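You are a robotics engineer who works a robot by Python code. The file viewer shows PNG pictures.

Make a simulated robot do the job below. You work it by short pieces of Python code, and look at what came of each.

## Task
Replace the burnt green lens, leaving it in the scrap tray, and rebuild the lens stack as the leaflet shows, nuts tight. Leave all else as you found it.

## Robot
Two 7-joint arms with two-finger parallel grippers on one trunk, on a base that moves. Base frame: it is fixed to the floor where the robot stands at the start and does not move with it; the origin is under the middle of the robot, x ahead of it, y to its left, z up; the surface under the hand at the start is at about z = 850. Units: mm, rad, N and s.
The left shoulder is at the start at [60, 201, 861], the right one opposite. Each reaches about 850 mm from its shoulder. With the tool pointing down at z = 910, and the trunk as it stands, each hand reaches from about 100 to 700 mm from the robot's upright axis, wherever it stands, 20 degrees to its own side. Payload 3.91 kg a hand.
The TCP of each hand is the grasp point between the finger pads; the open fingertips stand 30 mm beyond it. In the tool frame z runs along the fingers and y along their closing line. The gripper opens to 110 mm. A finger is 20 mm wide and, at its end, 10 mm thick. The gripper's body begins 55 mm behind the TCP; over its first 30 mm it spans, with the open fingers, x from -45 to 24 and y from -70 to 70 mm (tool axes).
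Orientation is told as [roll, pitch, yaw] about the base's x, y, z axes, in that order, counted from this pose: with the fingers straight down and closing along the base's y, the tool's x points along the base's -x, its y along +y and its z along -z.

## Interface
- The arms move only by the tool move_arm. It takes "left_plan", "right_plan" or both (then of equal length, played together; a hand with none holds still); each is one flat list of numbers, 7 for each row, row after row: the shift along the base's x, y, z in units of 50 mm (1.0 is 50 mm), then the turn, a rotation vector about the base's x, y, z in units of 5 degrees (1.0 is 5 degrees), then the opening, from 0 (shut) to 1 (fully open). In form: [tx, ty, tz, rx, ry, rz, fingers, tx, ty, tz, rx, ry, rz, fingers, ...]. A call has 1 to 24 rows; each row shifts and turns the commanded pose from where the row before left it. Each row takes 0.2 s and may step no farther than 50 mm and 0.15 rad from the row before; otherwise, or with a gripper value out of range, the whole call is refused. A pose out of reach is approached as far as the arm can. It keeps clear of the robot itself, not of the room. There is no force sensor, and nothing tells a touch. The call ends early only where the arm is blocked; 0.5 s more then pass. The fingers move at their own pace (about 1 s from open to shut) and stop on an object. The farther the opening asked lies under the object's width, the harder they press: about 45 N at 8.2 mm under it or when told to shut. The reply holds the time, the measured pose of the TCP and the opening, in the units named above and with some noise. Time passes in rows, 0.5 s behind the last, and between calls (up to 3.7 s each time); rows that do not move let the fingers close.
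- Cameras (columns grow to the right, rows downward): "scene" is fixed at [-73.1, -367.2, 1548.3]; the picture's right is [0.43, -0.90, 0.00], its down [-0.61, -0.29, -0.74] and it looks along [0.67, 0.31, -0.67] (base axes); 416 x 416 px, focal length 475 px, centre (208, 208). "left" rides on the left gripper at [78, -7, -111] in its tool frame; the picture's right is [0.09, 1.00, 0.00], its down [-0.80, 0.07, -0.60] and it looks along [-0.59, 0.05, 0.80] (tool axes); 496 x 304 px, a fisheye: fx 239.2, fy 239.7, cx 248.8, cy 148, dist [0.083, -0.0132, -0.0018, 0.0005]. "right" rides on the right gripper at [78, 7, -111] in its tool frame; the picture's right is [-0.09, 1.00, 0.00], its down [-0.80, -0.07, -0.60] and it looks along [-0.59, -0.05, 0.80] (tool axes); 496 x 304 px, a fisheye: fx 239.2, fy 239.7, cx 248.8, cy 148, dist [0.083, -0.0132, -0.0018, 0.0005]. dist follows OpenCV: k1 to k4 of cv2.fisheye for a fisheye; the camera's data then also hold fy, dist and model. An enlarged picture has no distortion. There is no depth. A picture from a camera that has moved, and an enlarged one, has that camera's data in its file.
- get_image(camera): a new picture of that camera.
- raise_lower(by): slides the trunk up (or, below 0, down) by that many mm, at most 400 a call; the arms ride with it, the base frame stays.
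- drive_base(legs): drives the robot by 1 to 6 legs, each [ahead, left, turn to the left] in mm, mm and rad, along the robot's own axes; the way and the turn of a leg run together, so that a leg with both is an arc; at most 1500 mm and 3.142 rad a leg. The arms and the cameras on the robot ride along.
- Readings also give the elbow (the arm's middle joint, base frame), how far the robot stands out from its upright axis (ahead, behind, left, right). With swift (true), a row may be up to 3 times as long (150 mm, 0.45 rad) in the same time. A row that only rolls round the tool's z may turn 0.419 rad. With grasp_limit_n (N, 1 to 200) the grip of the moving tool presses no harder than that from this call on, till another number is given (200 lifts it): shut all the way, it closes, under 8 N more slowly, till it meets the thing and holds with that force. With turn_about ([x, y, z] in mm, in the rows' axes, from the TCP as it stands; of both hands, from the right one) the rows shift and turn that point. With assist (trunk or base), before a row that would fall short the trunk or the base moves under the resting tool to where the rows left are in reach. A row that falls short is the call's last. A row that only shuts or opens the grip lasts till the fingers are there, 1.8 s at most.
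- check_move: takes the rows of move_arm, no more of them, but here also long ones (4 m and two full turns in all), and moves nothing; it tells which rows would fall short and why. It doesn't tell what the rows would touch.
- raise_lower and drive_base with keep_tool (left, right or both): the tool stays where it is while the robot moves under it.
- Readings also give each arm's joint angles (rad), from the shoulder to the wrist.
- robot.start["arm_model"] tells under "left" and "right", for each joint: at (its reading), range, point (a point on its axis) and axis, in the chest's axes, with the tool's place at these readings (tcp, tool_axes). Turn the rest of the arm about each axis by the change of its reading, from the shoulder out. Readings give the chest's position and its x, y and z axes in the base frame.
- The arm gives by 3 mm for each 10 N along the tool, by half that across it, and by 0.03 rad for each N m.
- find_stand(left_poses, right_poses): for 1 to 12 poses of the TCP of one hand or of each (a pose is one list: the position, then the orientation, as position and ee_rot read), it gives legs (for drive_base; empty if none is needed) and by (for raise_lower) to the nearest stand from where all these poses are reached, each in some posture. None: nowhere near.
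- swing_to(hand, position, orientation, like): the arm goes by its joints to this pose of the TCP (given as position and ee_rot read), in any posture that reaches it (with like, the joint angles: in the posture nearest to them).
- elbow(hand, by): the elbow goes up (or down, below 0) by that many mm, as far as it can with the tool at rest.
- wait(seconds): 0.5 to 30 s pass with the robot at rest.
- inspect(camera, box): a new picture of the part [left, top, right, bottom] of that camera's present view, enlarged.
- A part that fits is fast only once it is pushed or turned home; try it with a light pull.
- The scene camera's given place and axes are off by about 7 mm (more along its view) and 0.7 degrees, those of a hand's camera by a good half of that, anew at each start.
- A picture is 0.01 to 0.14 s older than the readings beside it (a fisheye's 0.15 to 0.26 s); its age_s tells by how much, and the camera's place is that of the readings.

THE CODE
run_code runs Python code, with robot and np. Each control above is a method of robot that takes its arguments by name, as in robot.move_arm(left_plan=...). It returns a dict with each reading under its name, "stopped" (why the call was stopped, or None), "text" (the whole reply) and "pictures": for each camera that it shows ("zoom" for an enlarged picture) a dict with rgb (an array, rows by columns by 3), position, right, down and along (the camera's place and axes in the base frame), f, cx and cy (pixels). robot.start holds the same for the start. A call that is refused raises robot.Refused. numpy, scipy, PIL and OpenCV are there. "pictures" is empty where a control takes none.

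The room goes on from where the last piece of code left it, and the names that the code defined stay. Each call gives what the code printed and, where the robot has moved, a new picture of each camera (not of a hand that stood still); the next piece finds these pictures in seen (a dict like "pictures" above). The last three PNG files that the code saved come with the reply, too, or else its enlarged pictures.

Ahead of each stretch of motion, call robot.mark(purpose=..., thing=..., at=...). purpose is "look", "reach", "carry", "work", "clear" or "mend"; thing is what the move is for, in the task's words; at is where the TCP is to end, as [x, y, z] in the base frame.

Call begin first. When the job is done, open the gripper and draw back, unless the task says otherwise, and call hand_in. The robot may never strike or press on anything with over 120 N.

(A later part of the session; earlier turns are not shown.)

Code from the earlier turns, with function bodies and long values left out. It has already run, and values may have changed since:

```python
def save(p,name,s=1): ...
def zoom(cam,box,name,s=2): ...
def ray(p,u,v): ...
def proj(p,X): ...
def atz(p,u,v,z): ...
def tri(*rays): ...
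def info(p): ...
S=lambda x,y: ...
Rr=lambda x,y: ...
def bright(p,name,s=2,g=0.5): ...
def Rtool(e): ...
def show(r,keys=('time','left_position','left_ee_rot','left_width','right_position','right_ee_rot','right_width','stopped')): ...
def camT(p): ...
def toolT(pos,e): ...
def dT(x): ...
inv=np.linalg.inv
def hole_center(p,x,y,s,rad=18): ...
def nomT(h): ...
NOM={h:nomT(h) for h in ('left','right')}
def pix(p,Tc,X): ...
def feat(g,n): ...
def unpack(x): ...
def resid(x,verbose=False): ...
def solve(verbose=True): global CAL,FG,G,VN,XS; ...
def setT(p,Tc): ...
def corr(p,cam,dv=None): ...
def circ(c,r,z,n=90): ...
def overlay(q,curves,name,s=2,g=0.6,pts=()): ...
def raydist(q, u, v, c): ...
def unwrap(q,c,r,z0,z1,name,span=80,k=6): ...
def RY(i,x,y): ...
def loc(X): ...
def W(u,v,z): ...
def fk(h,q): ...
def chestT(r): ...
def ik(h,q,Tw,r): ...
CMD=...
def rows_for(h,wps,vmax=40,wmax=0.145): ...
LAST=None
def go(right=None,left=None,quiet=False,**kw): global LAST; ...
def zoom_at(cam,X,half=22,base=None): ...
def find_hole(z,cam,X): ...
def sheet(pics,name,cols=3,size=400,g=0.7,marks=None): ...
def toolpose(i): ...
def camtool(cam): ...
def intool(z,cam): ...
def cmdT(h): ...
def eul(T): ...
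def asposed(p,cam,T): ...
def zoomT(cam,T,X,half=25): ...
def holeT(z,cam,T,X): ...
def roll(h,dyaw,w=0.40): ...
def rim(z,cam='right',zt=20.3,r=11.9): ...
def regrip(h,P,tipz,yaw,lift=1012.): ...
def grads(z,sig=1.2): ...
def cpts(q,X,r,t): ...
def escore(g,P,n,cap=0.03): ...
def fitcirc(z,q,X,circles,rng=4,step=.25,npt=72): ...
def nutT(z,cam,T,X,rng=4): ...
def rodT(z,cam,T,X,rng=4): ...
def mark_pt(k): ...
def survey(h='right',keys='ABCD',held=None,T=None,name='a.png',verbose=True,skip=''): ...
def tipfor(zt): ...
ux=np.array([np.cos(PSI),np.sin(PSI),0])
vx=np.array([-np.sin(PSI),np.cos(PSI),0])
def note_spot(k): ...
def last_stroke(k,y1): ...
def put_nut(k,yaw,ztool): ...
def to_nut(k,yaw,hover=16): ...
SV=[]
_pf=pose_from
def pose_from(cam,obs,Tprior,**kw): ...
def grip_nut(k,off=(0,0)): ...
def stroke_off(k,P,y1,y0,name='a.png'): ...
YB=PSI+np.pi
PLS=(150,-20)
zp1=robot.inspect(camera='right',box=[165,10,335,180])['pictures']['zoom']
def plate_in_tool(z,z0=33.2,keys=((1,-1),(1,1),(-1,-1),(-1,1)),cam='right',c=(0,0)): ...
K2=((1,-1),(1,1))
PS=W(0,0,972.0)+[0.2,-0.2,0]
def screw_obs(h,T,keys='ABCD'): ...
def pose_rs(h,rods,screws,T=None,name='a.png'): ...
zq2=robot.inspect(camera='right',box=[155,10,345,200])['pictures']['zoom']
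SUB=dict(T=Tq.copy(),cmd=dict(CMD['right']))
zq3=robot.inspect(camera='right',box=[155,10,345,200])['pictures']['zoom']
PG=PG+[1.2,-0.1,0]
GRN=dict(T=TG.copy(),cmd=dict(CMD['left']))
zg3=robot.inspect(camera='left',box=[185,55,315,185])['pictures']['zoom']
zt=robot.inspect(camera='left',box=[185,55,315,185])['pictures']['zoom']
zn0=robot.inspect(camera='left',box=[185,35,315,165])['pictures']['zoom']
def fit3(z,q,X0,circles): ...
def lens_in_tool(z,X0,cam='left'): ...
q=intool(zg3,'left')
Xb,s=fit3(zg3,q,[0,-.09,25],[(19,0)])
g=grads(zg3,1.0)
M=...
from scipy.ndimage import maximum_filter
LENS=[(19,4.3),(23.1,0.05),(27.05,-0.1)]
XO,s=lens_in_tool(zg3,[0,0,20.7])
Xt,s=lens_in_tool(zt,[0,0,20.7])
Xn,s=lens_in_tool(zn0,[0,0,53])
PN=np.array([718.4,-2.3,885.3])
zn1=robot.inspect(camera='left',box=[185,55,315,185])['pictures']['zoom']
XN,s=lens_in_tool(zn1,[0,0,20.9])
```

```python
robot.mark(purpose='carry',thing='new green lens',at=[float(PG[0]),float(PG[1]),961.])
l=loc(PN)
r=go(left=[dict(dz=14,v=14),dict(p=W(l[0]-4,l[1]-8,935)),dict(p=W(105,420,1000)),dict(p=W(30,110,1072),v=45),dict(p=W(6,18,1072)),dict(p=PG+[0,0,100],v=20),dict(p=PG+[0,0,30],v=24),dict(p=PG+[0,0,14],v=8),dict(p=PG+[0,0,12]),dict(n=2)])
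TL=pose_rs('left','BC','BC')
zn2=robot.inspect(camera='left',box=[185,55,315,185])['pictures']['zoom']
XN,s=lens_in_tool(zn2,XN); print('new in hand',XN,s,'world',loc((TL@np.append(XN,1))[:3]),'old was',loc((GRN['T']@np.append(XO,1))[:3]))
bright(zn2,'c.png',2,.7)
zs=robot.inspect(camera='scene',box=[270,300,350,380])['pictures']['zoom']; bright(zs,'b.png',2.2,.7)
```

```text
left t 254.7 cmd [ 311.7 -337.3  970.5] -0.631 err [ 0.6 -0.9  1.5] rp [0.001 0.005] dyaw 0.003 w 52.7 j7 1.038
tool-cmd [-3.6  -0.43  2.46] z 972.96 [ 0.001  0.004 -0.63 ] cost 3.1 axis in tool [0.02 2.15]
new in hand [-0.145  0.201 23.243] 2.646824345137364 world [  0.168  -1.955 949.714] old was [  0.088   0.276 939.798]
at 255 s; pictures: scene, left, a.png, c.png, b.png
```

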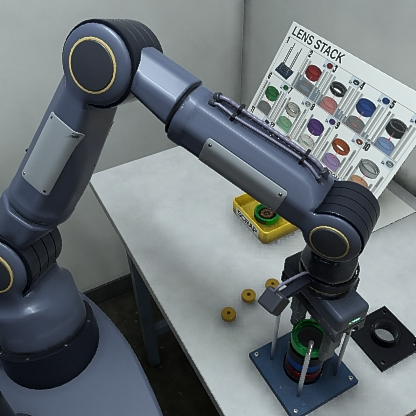

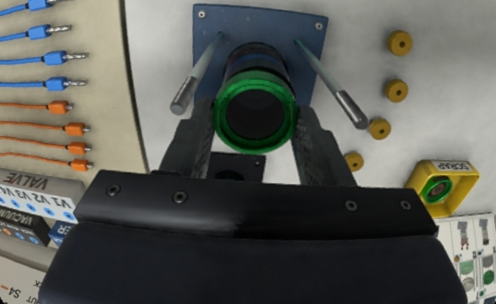

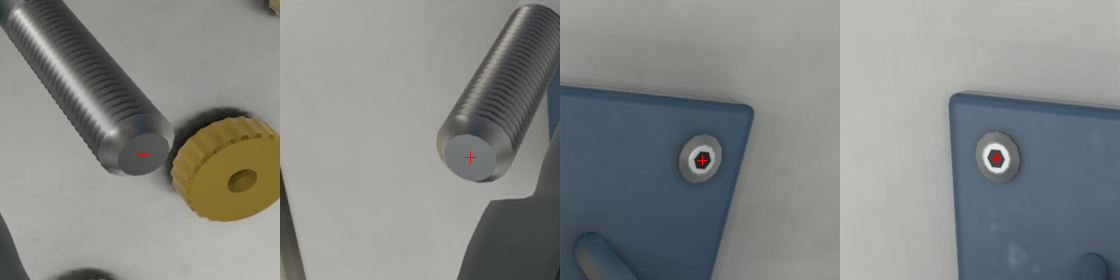

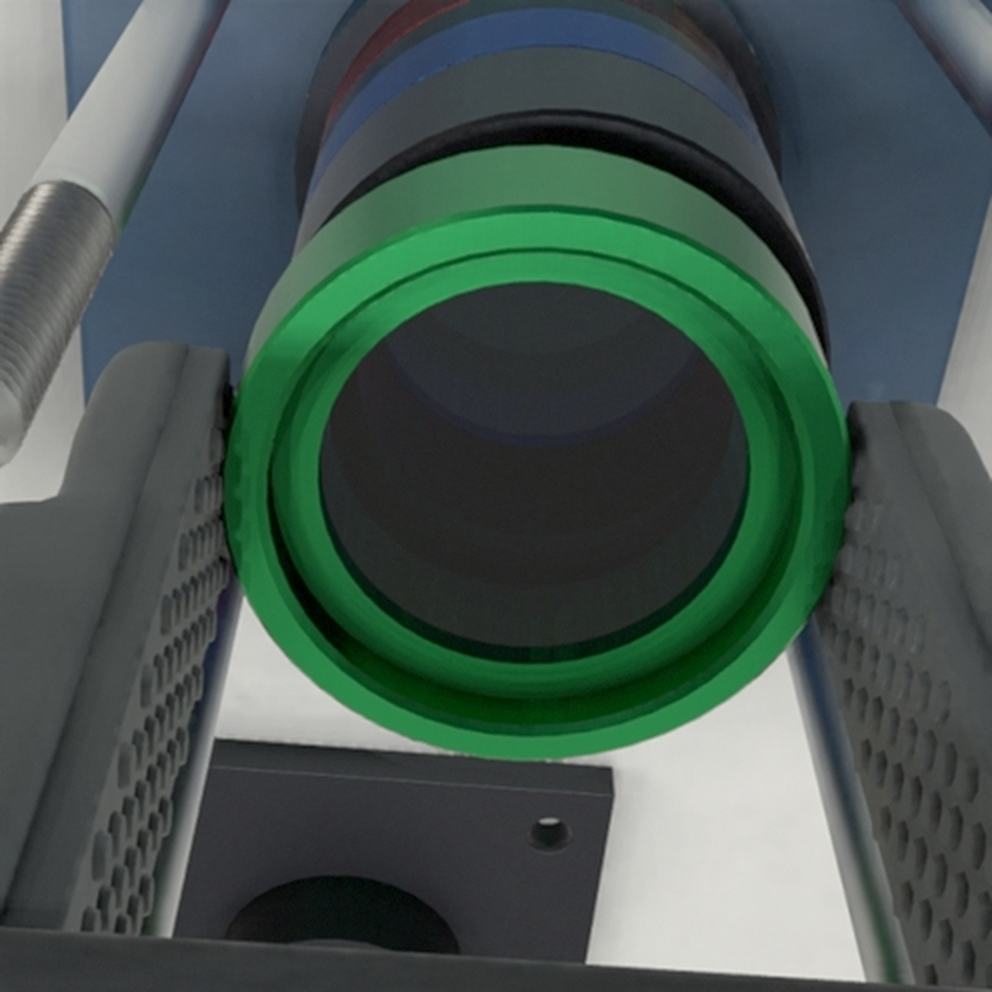

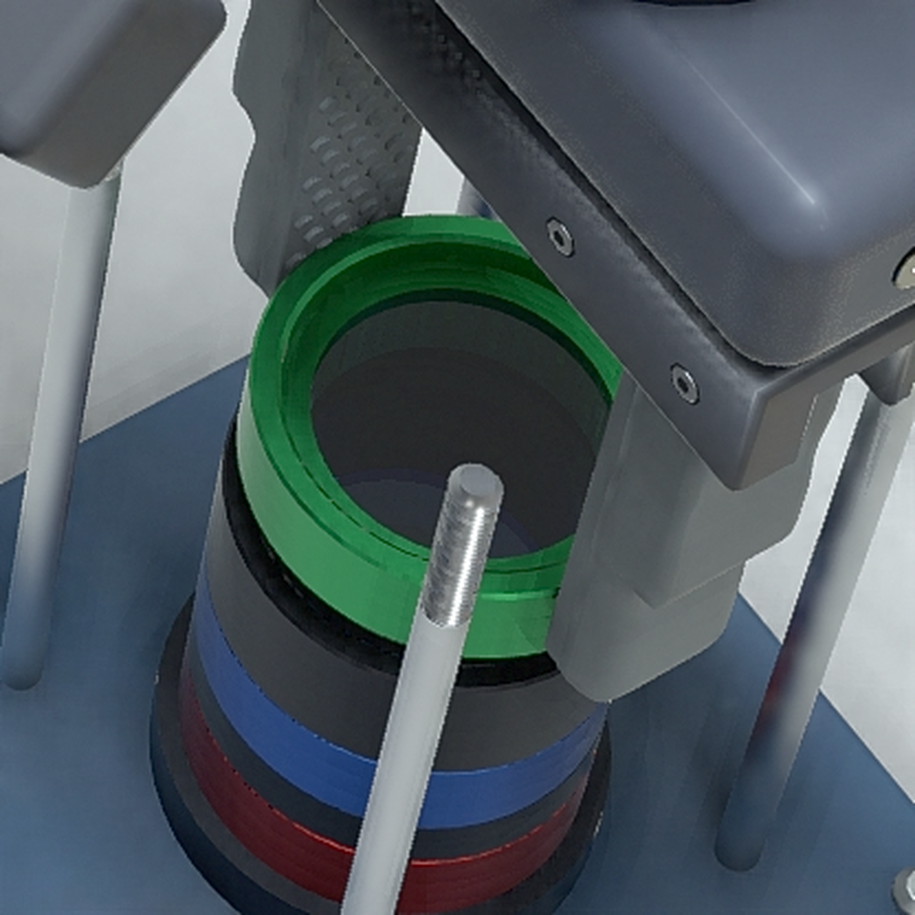

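```python
r=go(left=[dict(p=CMD['left']['p']+2.2*vx-0.1*ux+[0,0,-4],n=2),dict(n=2)])
TL=pose_rs('left','BC','BC')
print('lens',loc((TL@np.append(XN,1))[:3]))
```

```text
left t 255.6 cmd [ 312.9 -335.5  966.5] -0.631 err [-1.2  0.2  2.5] rp [0.001 0.005] dyaw 0.003 w 52.7 j7 1.038
tool-cmd [-3.45  0.09  2.22] z 968.72 [ 0.001  0.004 -0.631] cost 2.8 axis in tool [-0.27 -0.55]
lens [ -0.116   0.749 945.48 ]
at 256 s; pictures: scene, left, a.png
```

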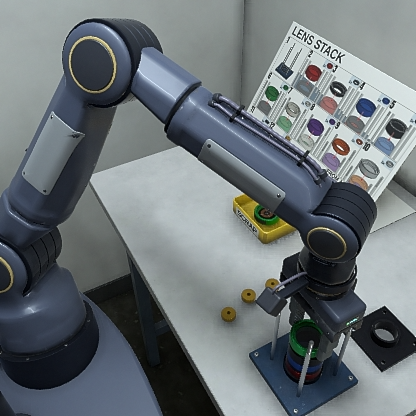

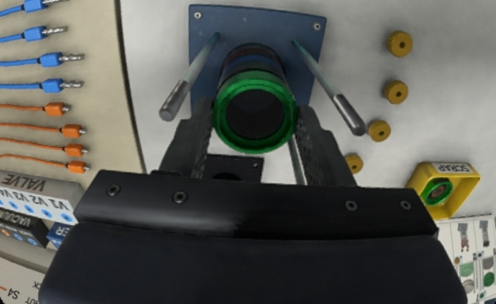

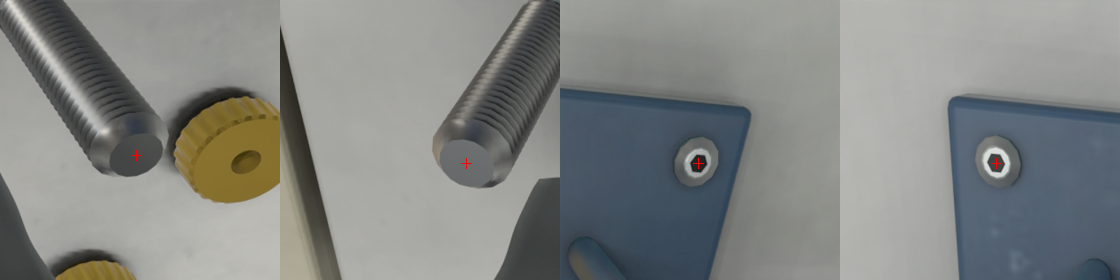

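```python
robot.mark(purpose='work',thing='new green lens (press home)',at=[float(CMD['left']['p'][0]),float(CMD['left']['p'][1]),961.])
r=go(left=[dict(p=CMD['left']['p']-0.35*vx+0.1*ux+[0,0,-3],n=2),dict(dz=-5,n=2),dict(n=2)])
TL=pose_rs('left','BC','BC')
zn3=robot.inspect(camera='left',box=[185,55,315,185])['pictures']['zoom']
XN2,s=lens_in_tool(zn3,XN); print('in hand',XN2,s,'world',loc((TL@np.append(XN2,1))[:3]))
bright(zn3,'c.png',2,.7)
zs=robot.inspect(camera='scene',box=[270,300,350,380])['pictures']['zoom']; bright(zs,'b.png',2.2,.7)
```

```text
left t 256.9 cmd [ 312.8 -335.9  958.5] -0.631 err [-0.1  1.1  4.1] rp [0.001 0.005] dyaw 0.003 w 52.7 j7 1.038
tool-cmd [-2.57  1.12  4.54] z 963.04 [ 0.001  0.004 -0.63 ] cost 4.4 axis in tool [-0.06 -1.56]
in hand [-0.14   0.2   23.225] 2.6142374160892667 world [  0.087   1.76  939.812]
at 257 s; pictures: scene, left, a.png, c.png, b.png
```

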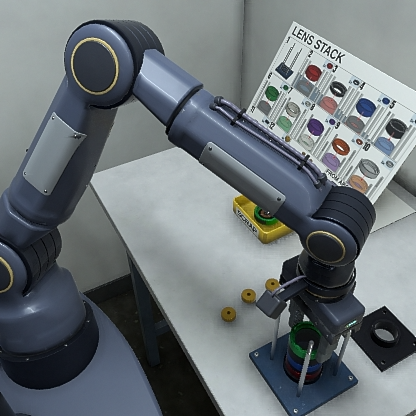

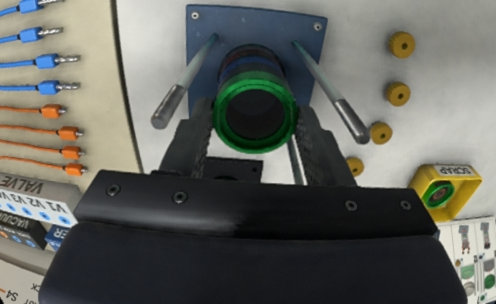

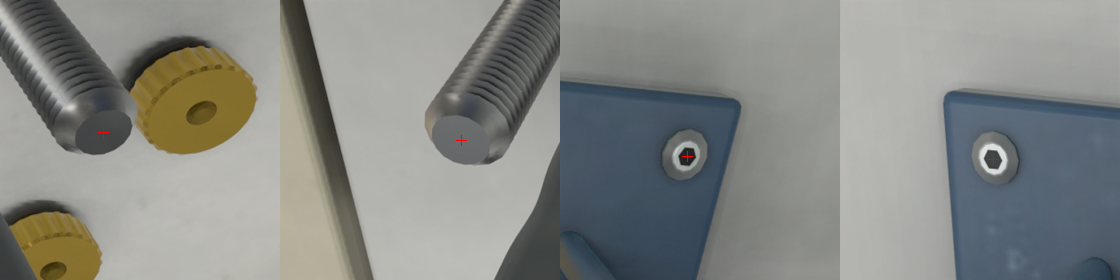

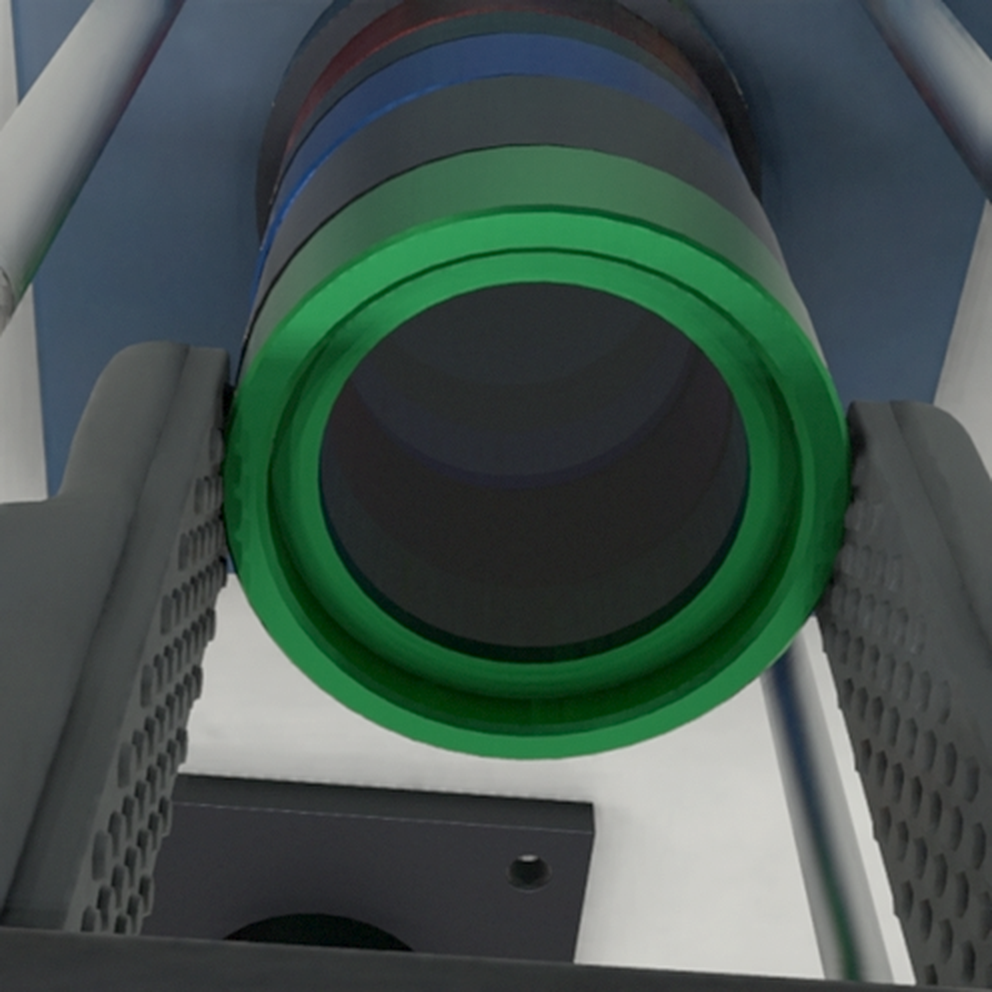

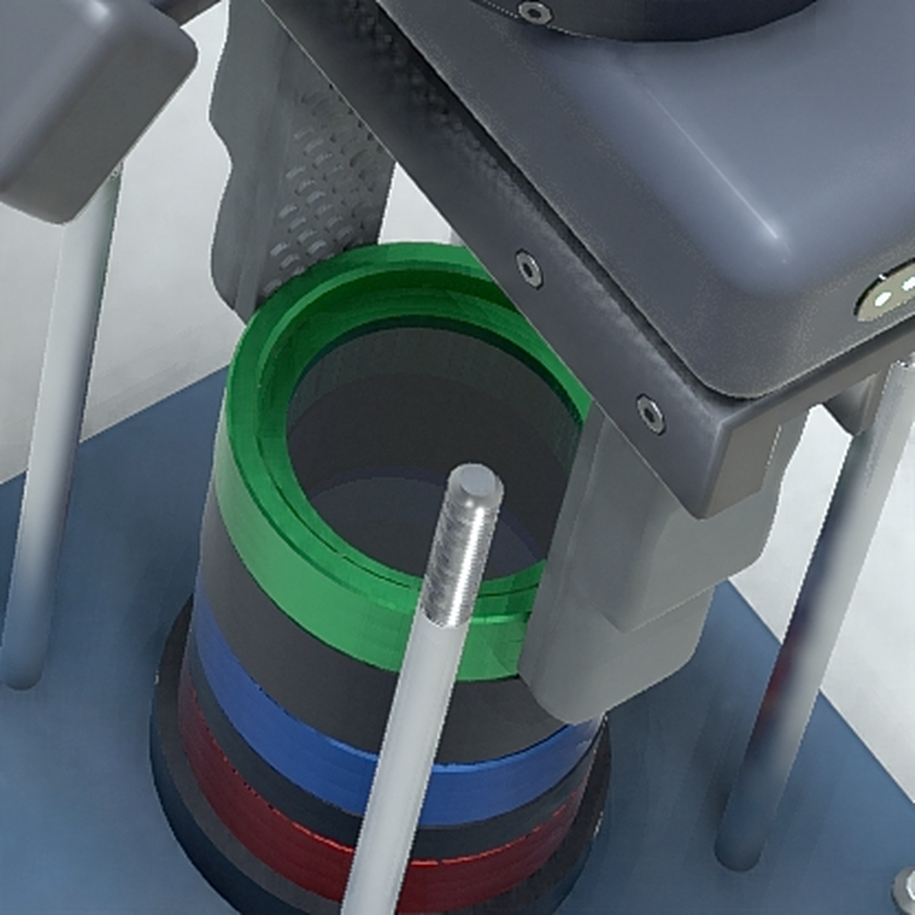

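```python
r=go(left=[dict(p=CMD['left']['p']-1.6*vx+[0,0,1.8],n=2),dict(n=3)])
TL=pose_rs('left','BC','BC')
print('lens',loc((TL@np.append(XN2,1))[:3]))
zs=robot.inspect(camera='scene',box=[270,300,350,380])['pictures']['zoom']; bright(zs,'b.png',2.2,.7)
```

```text
left t 258.2 cmd [ 311.8 -337.1  960.3] -0.631 err [ 0.5 -0.5  2.8] rp [0.001 0.003] dyaw 0.003 w 52.7 j7 1.042
tool-cmd [-2.42  1.59  2.74] z 963.04 [ 0.001  0.003 -0.63 ] cost 2.7 axis in tool [-0.2  -0.43]
lens [ -0.056   0.627 939.814]
at 258 s; pictures: scene, a.png, b.png
```

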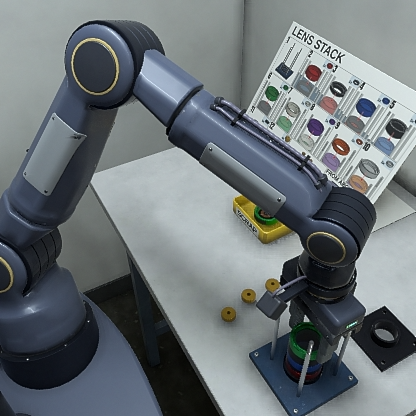

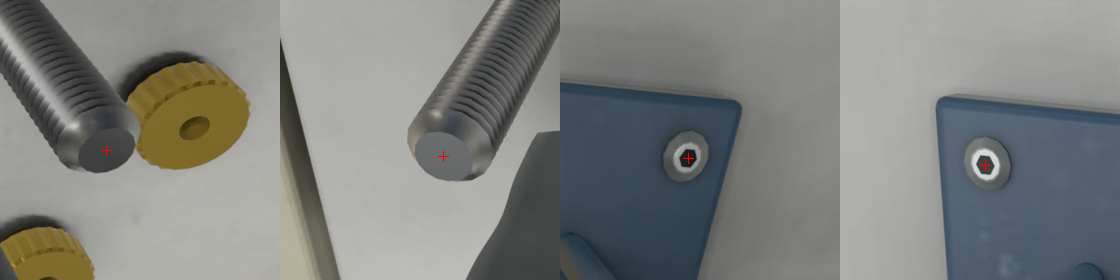

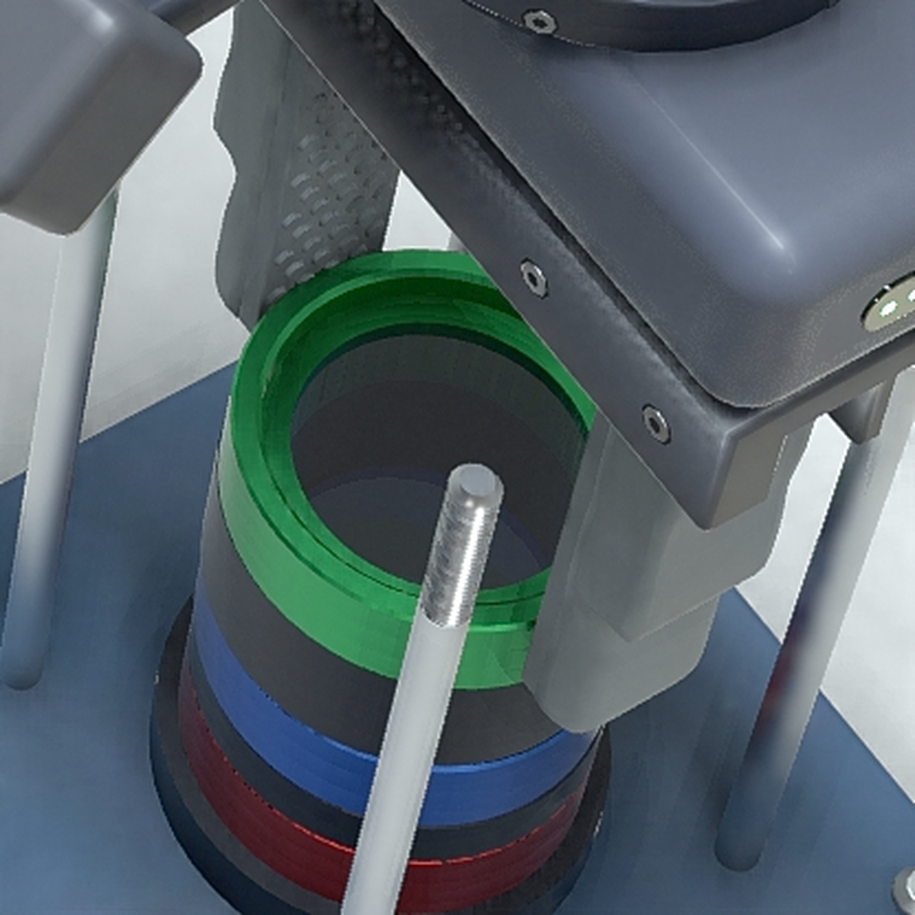

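```python
robot.mark(purpose='clear',thing='new green lens',at=[float(x) for x in W(-10,310,1200)])
r=go(left=[dict(g=68),dict(dz=20,v=10),dict(n=1)])
TL=pose_rs('left','BC','BC')
zn4=robot.inspect(camera='left',box=[185,45,315,175])['pictures']['zoom']
Xg,s=lens_in_tool(zn4,(inv(TL)@np.append(W(0,.5,939.8),1))[:3]); GPOS=loc((TL@np.append(Xg,1))[:3]); print('green now',GPOS,s)
robot.mark(purpose='carry',thing='white, purple, orange and grey rings',at=[float(x) for x in PS])
r=go(left=[dict(dz=70,v=35),dict(p=W(-1,25,1085)),dict(p=W(-9,280,1190)),dict(p=W(-10,310,1200),v=16)],
     right=[dict(n=4),dict(p=W(36,-200,1078)),dict(p=W(2,-12,1072),v=32),dict(p=PS+[0,0,85])])
r=go(right=[dict(p=PS+[0,0,30],v=22),dict(p=PS+[0,0,14],v=8),dict(p=PS+[0,0,12]),dict(n=3)])
TR_=pose_rs('right','AD','AD')
zq4=robot.inspect(camera='right',box=[155,10,345,200])['pictures']['zoom']
sheet([zq3,zq4],'c.png',2,700)
print('at pick-up',loc((SUB['T']@[0,0,30,1])[:3]),'now',loc((TR_@[0,0,30,1])[:3]))
```

```text
left t 259.6 cmd [ 311.8 -337.1  980.3] -0.631 err [-2.4  0.9  2.4] rp [0.003 0.003] dyaw 0.003 w 67.9 j7 1.035
tool-cmd [-2.62  1.16 -0.5 ] z 979.80 [-0.003  0.018 -0.64 ] cost 117.0 axis in tool [-0.48  0.14]
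green now [  0.7     0.219 944.117] 2.57585597006357
right t 263.4 cmd [ 309.5 -336.1 1057. ] 2.511 err [2.5 3.1 0.1] rp [ 0.003 -0.002] dyaw 0.001 w 53.4 j7 -2.3
left t 263.4 cmd [ 484.1  -79.7 1200. ] -0.631 err [0.  1.4 2.7] rp [0.003 0.003] dyaw 0.003 w 67.9 j7 0.347
right t 265.3 cmd [ 309.5 -336.1  984. ] 2.511 err [1.4 0.4 1. ] rp [ 0.003 -0.002] dyaw 0.001 w 53.4 j7 -2.234
tool-cmd [-0.16  0.32  1.7 ] z 985.70 [ 0.001 -0.001  2.514] cost 0.9 axis in tool [0.06 0.09]
at pick-up [  0.95    0.231 943.372] now [ -0.069   0.082 955.698]
at 265 s; pictures: scene, right, left, a.png, c.png
```

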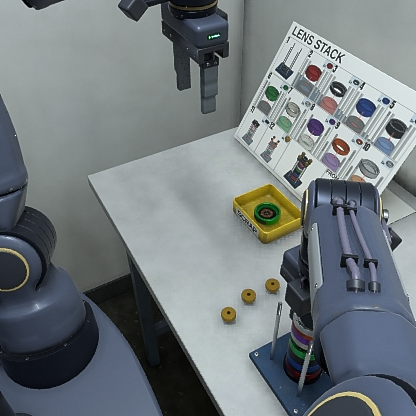

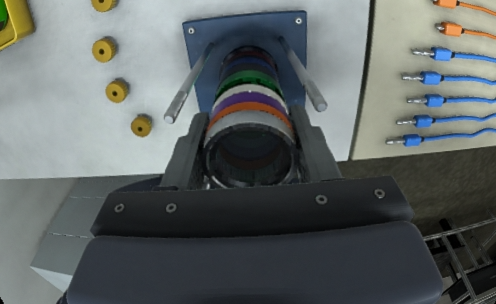

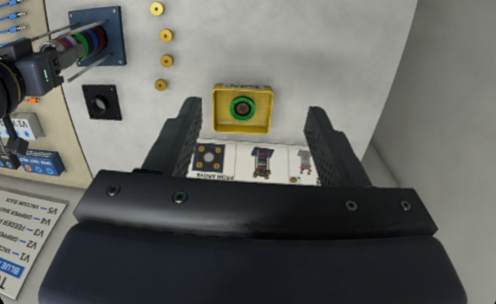

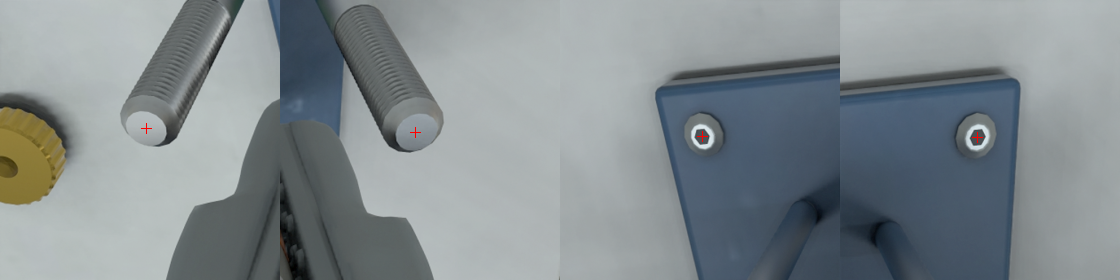

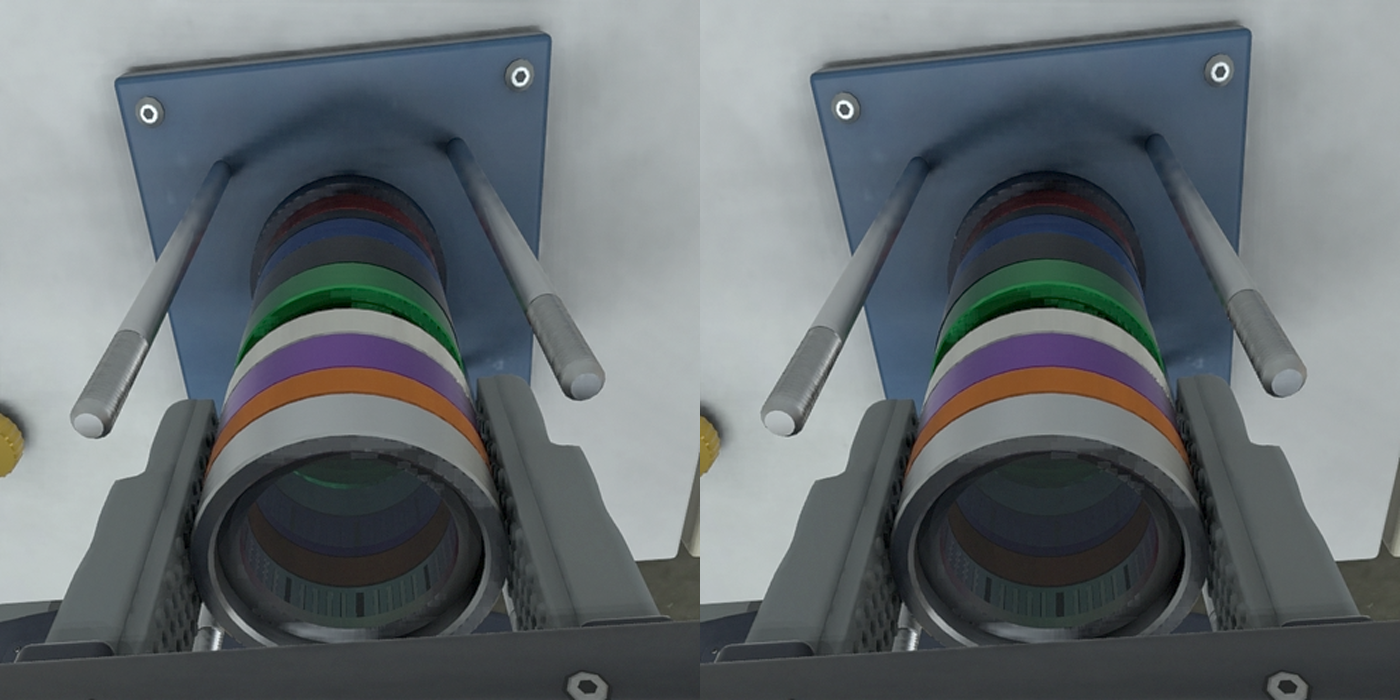

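```python
SV.pop(-2)
r=go(right=[dict(p=CMD['right']['p']+0.9*ux+0.2*vx+[0,0,-6.5],n=2),dict(n=3)])
TR_=pose_rs('right','AD','AD')
print('at pick-up',loc((SUB['T']@[0,0,30,1])[:3]),'now',loc((TR_@[0,0,30,1])[:3]))
```

```text
right t 266.4 cmd [ 310.3 -336.5  977.5] 2.511 err [ 0.6 -1.2  0.9] rp [ 0.003 -0.002] dyaw 0.001 w 53.4 j7 -2.229
tool-cmd [ 0.03 -1.09  1.01] z 978.51 [ 0.002 -0.003  2.514] cost 1.2 axis in tool [-1.77 -0.77]
at pick-up [  0.95    0.231 943.372] now [  1.761  -0.77  948.514]
at 266 s; pictures: scene, right, a.png
```

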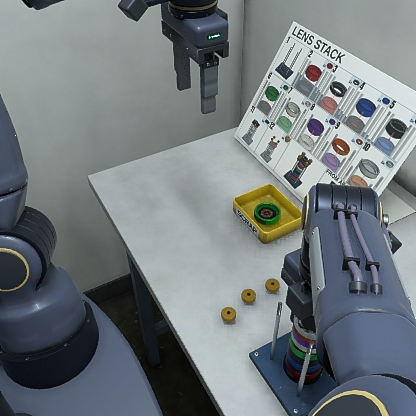

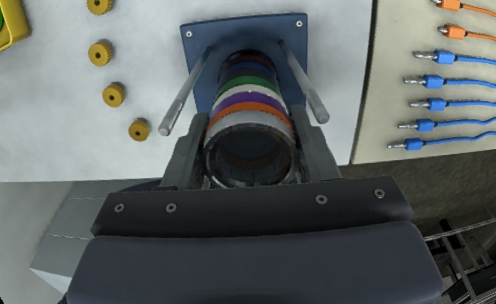

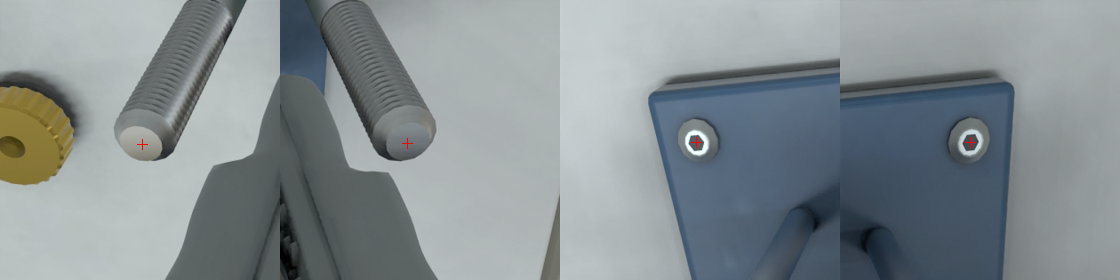

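```python
robot.mark(purpose='work',thing='upper rings (press home)',at=[float(x) for x in PS])
r=go(right=[dict(p=CMD['right']['p']-0.5*ux+0.7*vx+[0,0,-1]),dict(dz=-6,n=3),dict(n=2)])
TR_=pose_rs('right','AD','AD')
print('at pick-up',loc((SUB['T']@[0,0,30,1])[:3]),'now',loc((TR_@[0,0,30,1])[:3]))
zq5=robot.inspect(camera='right',box=[155,10,345,200])['pictures']['zoom']
sheet([zq2,zq5],'c.png',2,700)
zs=robot.inspect(camera='scene',box=[270,300,350,380])['pictures']['zoom']; bright(zs,'b.png',2.2,.7)
```

```text
right t 267.7 cmd [ 310.3 -335.7  970.5] 2.511 err [ 1.4 -0.   2.1] rp [ 0.001 -0.002] dyaw 0.001 w 53.4 j7 -2.22
tool-cmd [-0.62 -0.38  2.76] z 973.26 [ 0.001 -0.     2.514] cost 1.5 axis in tool [-0.4   0.16]
at pick-up [  0.95    0.231 943.372] now [  0.402   0.157 943.263]
at 268 s; pictures: scene, right, a.png, c.png, b.png
```

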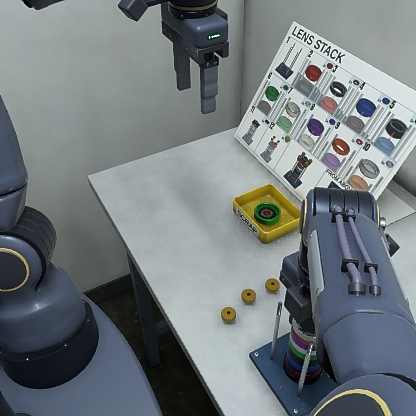

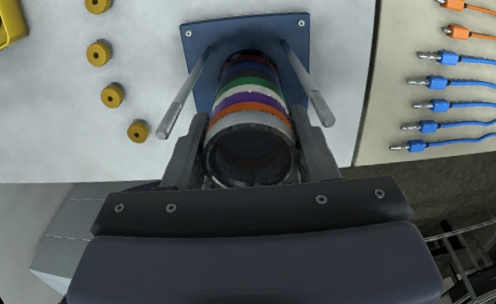

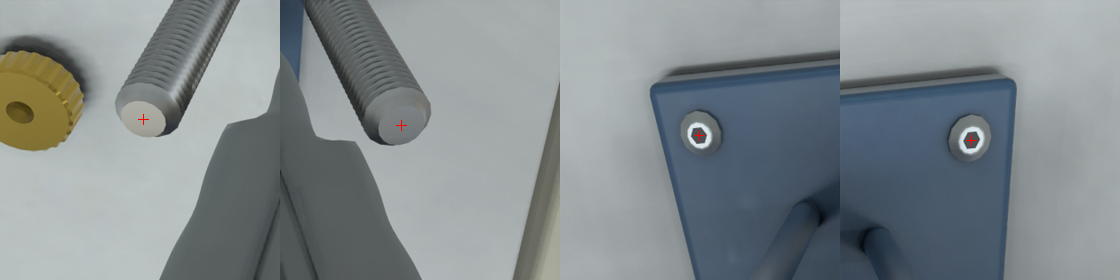

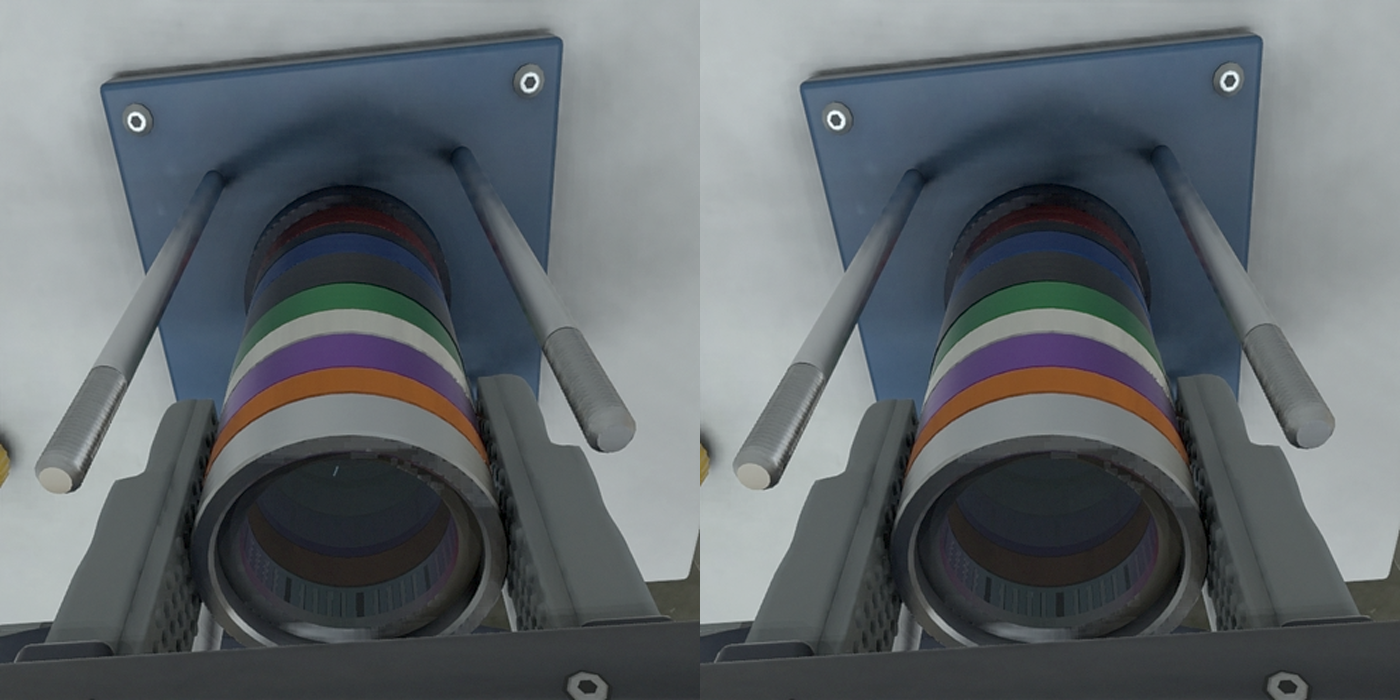

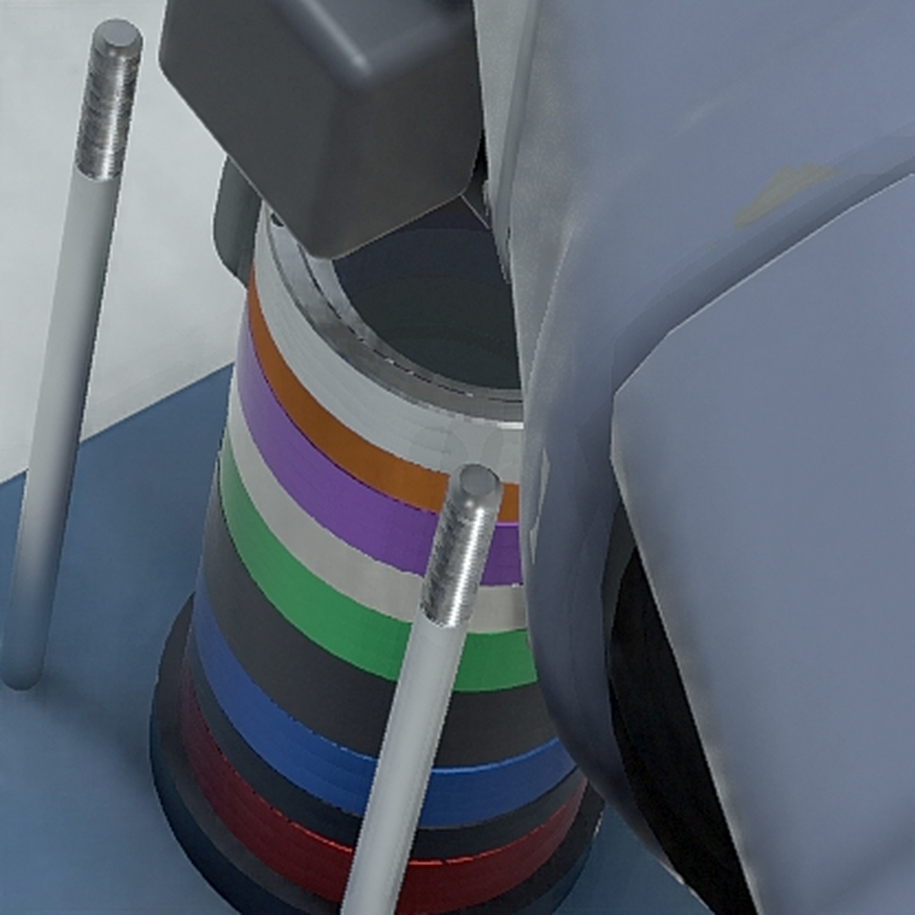

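```python
robot.mark(purpose='clear',thing='upper rings',at=[float(x) for x in W(0,0,1052)])
r=go(right=[dict(g=68),dict(dz=14,v=14),dict(p=W(0,0,1050),v=33)],quiet=True)
robot.mark(purpose='reach',thing='top plate',at=[float(x) for x in W(*PLS,889)])
r=go(right=[dict(p=W(20,-3,1060),g=60),dict(p=W(125,-17,1054)),dict(p=W(*PLS,1020)),dict(p=W(*PLS,930)),dict(p=W(*PLS,912),v=12),dict(p=W(*PLS,910)),dict(n=2)])
zp4=robot.inspect(camera='right',box=[165,10,335,180])['pictures']['zoom']
x,f_,uvs=plate_in_tool(zp4,55.5,keys=K2); print(x)
sheet([zp4],'a.png',1,900,g=.55,marks=[uvs])
```

```text
right t 272.4 cmd [ 418.6 -440.6  910. ] 2.511 err [2.9 0.9 0.4] rp [ 0.003 -0.004] dyaw 0.003 w 59.8 j7 -2.426
[ 0.003  0.677 53.008  0.009]
at 272 s; pictures: scene, right, a.png
```

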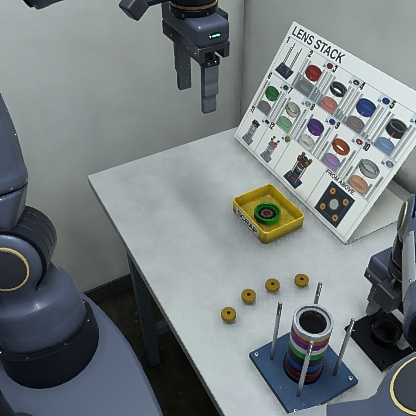

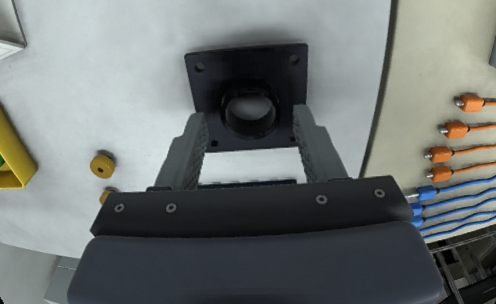

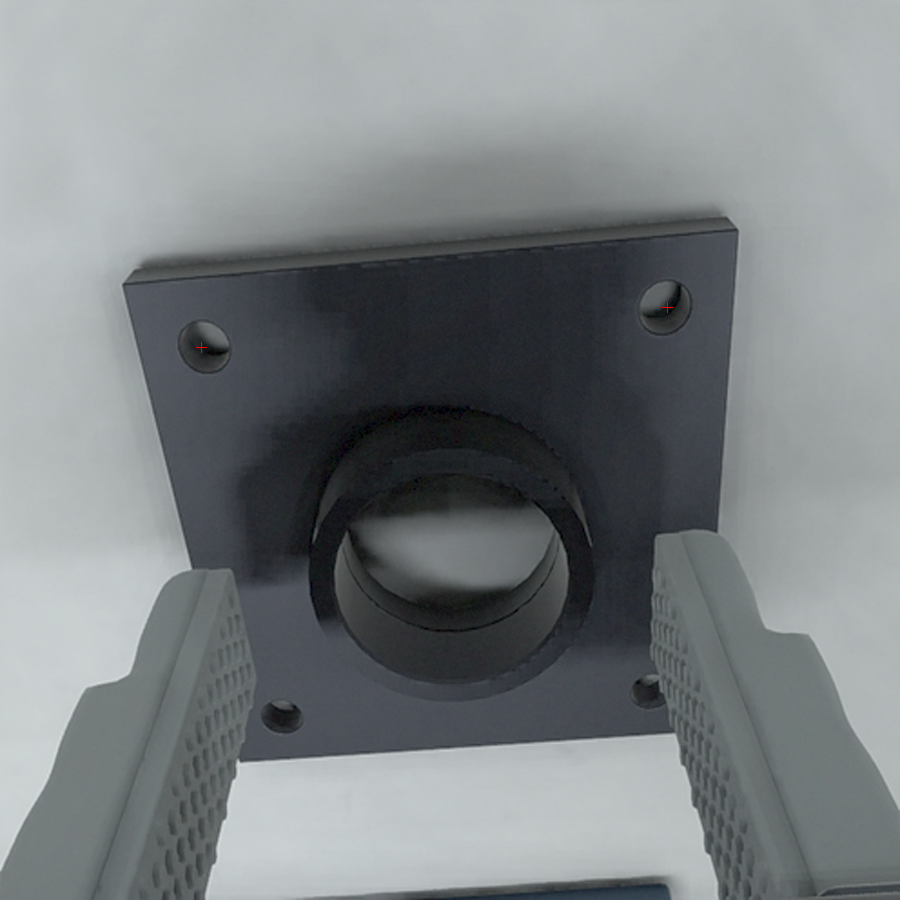

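```python
PQ=W(*PLS,888.8)
r=go(right=[dict(p=PQ+[0,0,3],v=10),dict(p=PQ),dict(g=30),dict(n=1)])
zp5=robot.inspect(camera='right',box=[165,10,335,180])['pictures']['zoom']
zh1=robot.inspect(camera='right',box=[168,52,214,98])['pictures']['zoom']; zh2=robot.inspect(camera='right',box=[275,42,321,88])['pictures']['zoom']
for z,sy in ((zh1,-1),(zh2,1)):
    q=intool(z,'right')
    for r_ in (3.6,3.8,3.9,4.0,4.1,4.2):
        uv,s=fitcirc(z,q,np.array([34.4,34*sy,33.]),[(r_,0)],rng=2,step=.1); print(sy,r_,round(s,2),atz(q,*uv,33.))
sheet([zh1,zh2],'a.png',2,600,g=.5); sheet([zp1,zp5],'b.png',2,700,g=.55)
```

```text
right t 274.2 cmd [ 418.6 -440.6  888.8] 2.511 err [1.9 1.2 0.3] rp [ 0.001 -0.005] dyaw 0.001 w 43.1 j7 -2.412
-1 3.6 1.85 [ 34.906 -33.707  33.   ]
-1 3.8 2.13 [ 34.93  -33.864  33.   ]
-1 3.9 1.98 [ 34.836 -33.824  33.   ]
-1 4.0 1.9 [ 34.884 -33.703  33.   ]
-1 4.1 1.22 [ 34.948 -33.525  33.   ]
-1 4.2 1.02 [ 35.065 -33.426  33.   ]
1 3.6 1.78 [34.471 34.035 33.   ]
1 3.8 1.75 [34.309 34.05  33.   ]
1 3.9 1.7 [34.551 33.79  33.   ]
1 4.0 1.64 [34.485 33.947 33.   ]
1 4.1 1.39 [34.385 33.96  33.   ]
1 4.2 1.01 [34.782 33.973 33.   ]
at 274 s; pictures: scene, right, a.png, b.png
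```

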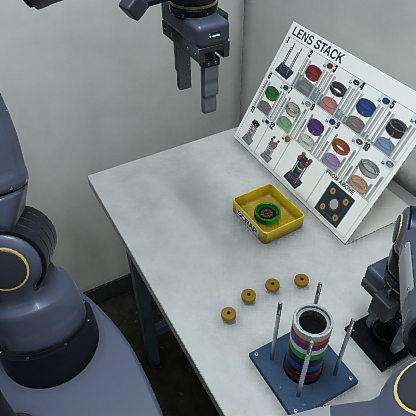

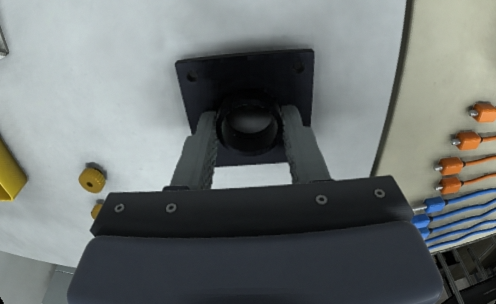

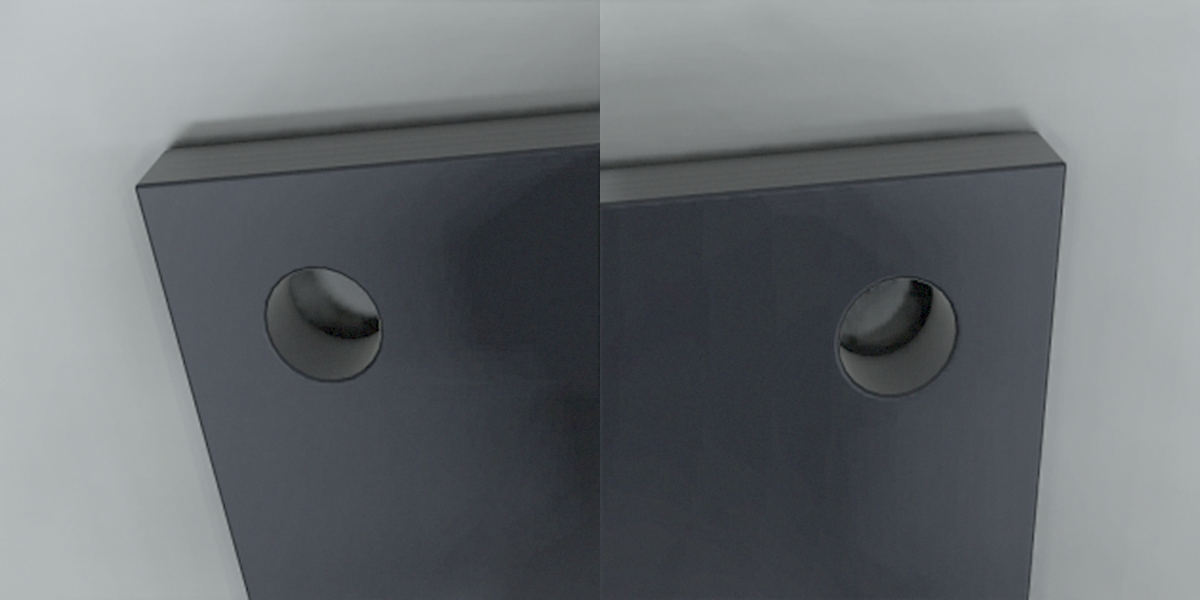

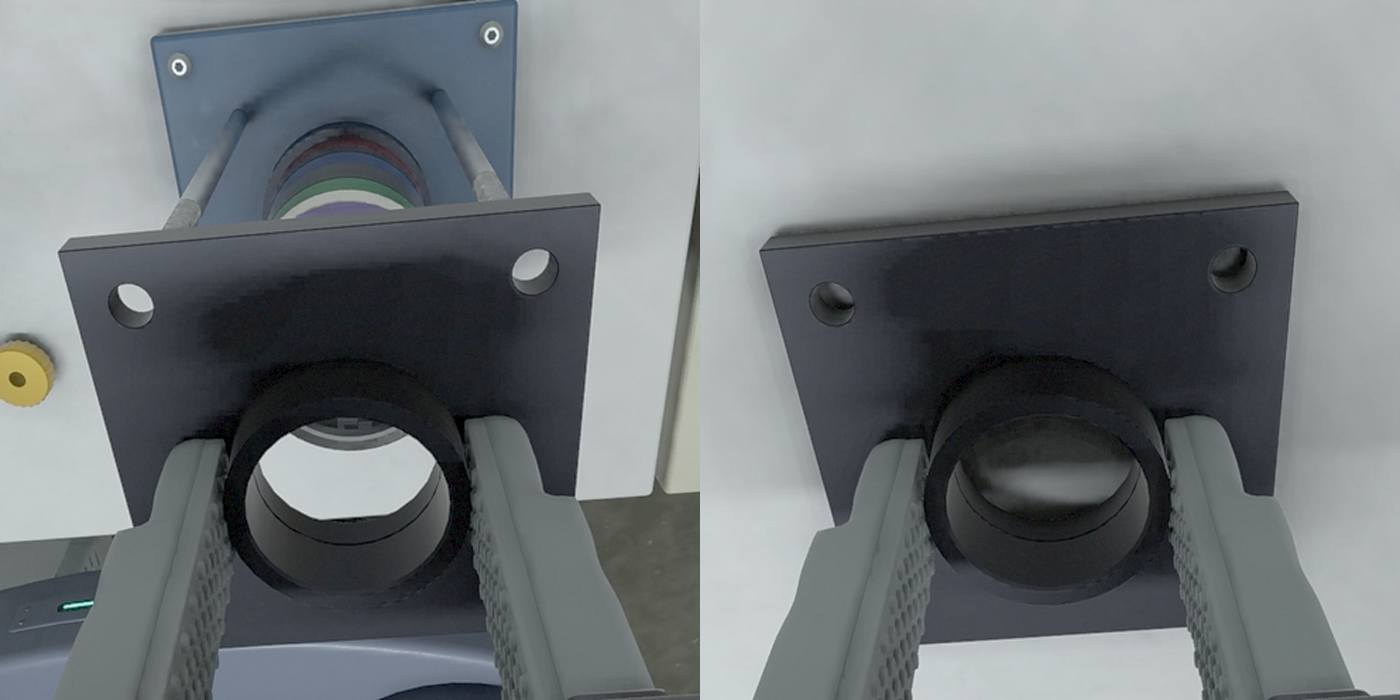

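```python
robot.mark(purpose='carry',thing='top plate',at=[float(x) for x in W(0,0,1026)])
PT=W(-0.4,0.1,0)
r=go(right=[dict(dz=14,v=14),dict(p=W(*PLS,1030)),dict(p=W(135,-18,1066)),dict(p=W(100,-13,1076)),dict(p=W(14,-2,1076),v=30),dict(p=PT+[0,0,1068],yaw=YB+0.003),dict(p=PT+[0,0,1052],v=8),dict(p=PT+[0,0,1050.5]),dict(n=3)])
def plate_check():
    e=np.array(LAST['right_ee_rot']); T0=toolT(CMD['right']['p']+[0,0,1.2],e)
    obs=[]
    for k in 'AD':
        X=feat(G,'s'+k); z=zoomT('right',T0,X,half=12); uv,s=fitcirc(z,asposed(z,'right',T0),X,[(1.5,0),(2.6,0)],rng=5,step=.15); obs.append((z,X,uv))
    T,c=_pf('right',obs,T0,sig=(2,2,1,.0015,.0015,.003)); print('z',T[2,3].round(2),eul(T),'plate centre',loc((T@[0.5,0.1,41,1])[:3]))
    zs_=[robot.inspect(camera='right',box=b)['pictures']['zoom'] for b in ([168,52,214,98],[275,42,321,88])]
    sheet(zs_,'a.png',2,600,g=.6); return T
T=plate_check()
zl=robot.inspect(camera='left',box=[30,0,130,90])['pictures']['zoom']; bright(zl,'b.png',2,.6)
zs=robot.inspect(camera='scene',box=[260,270,340,350])['pictures']['zoom']; bright(zs,'c.png',2.2,.7)
```

```text
right t 277.7 cmd [ 309.  -335.6 1050.5] 2.514 err [-0.8  1.1  0.6] rp [ 0.001 -0.003] dyaw -0.002 w 43.1 j7 -2.295
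z 1051.01 [ 0.001 -0.003  2.513] plate centre [  -2.038   -0.13  1010.013]
at 278 s; pictures: scene, right, a.png, b.png, c.png
```

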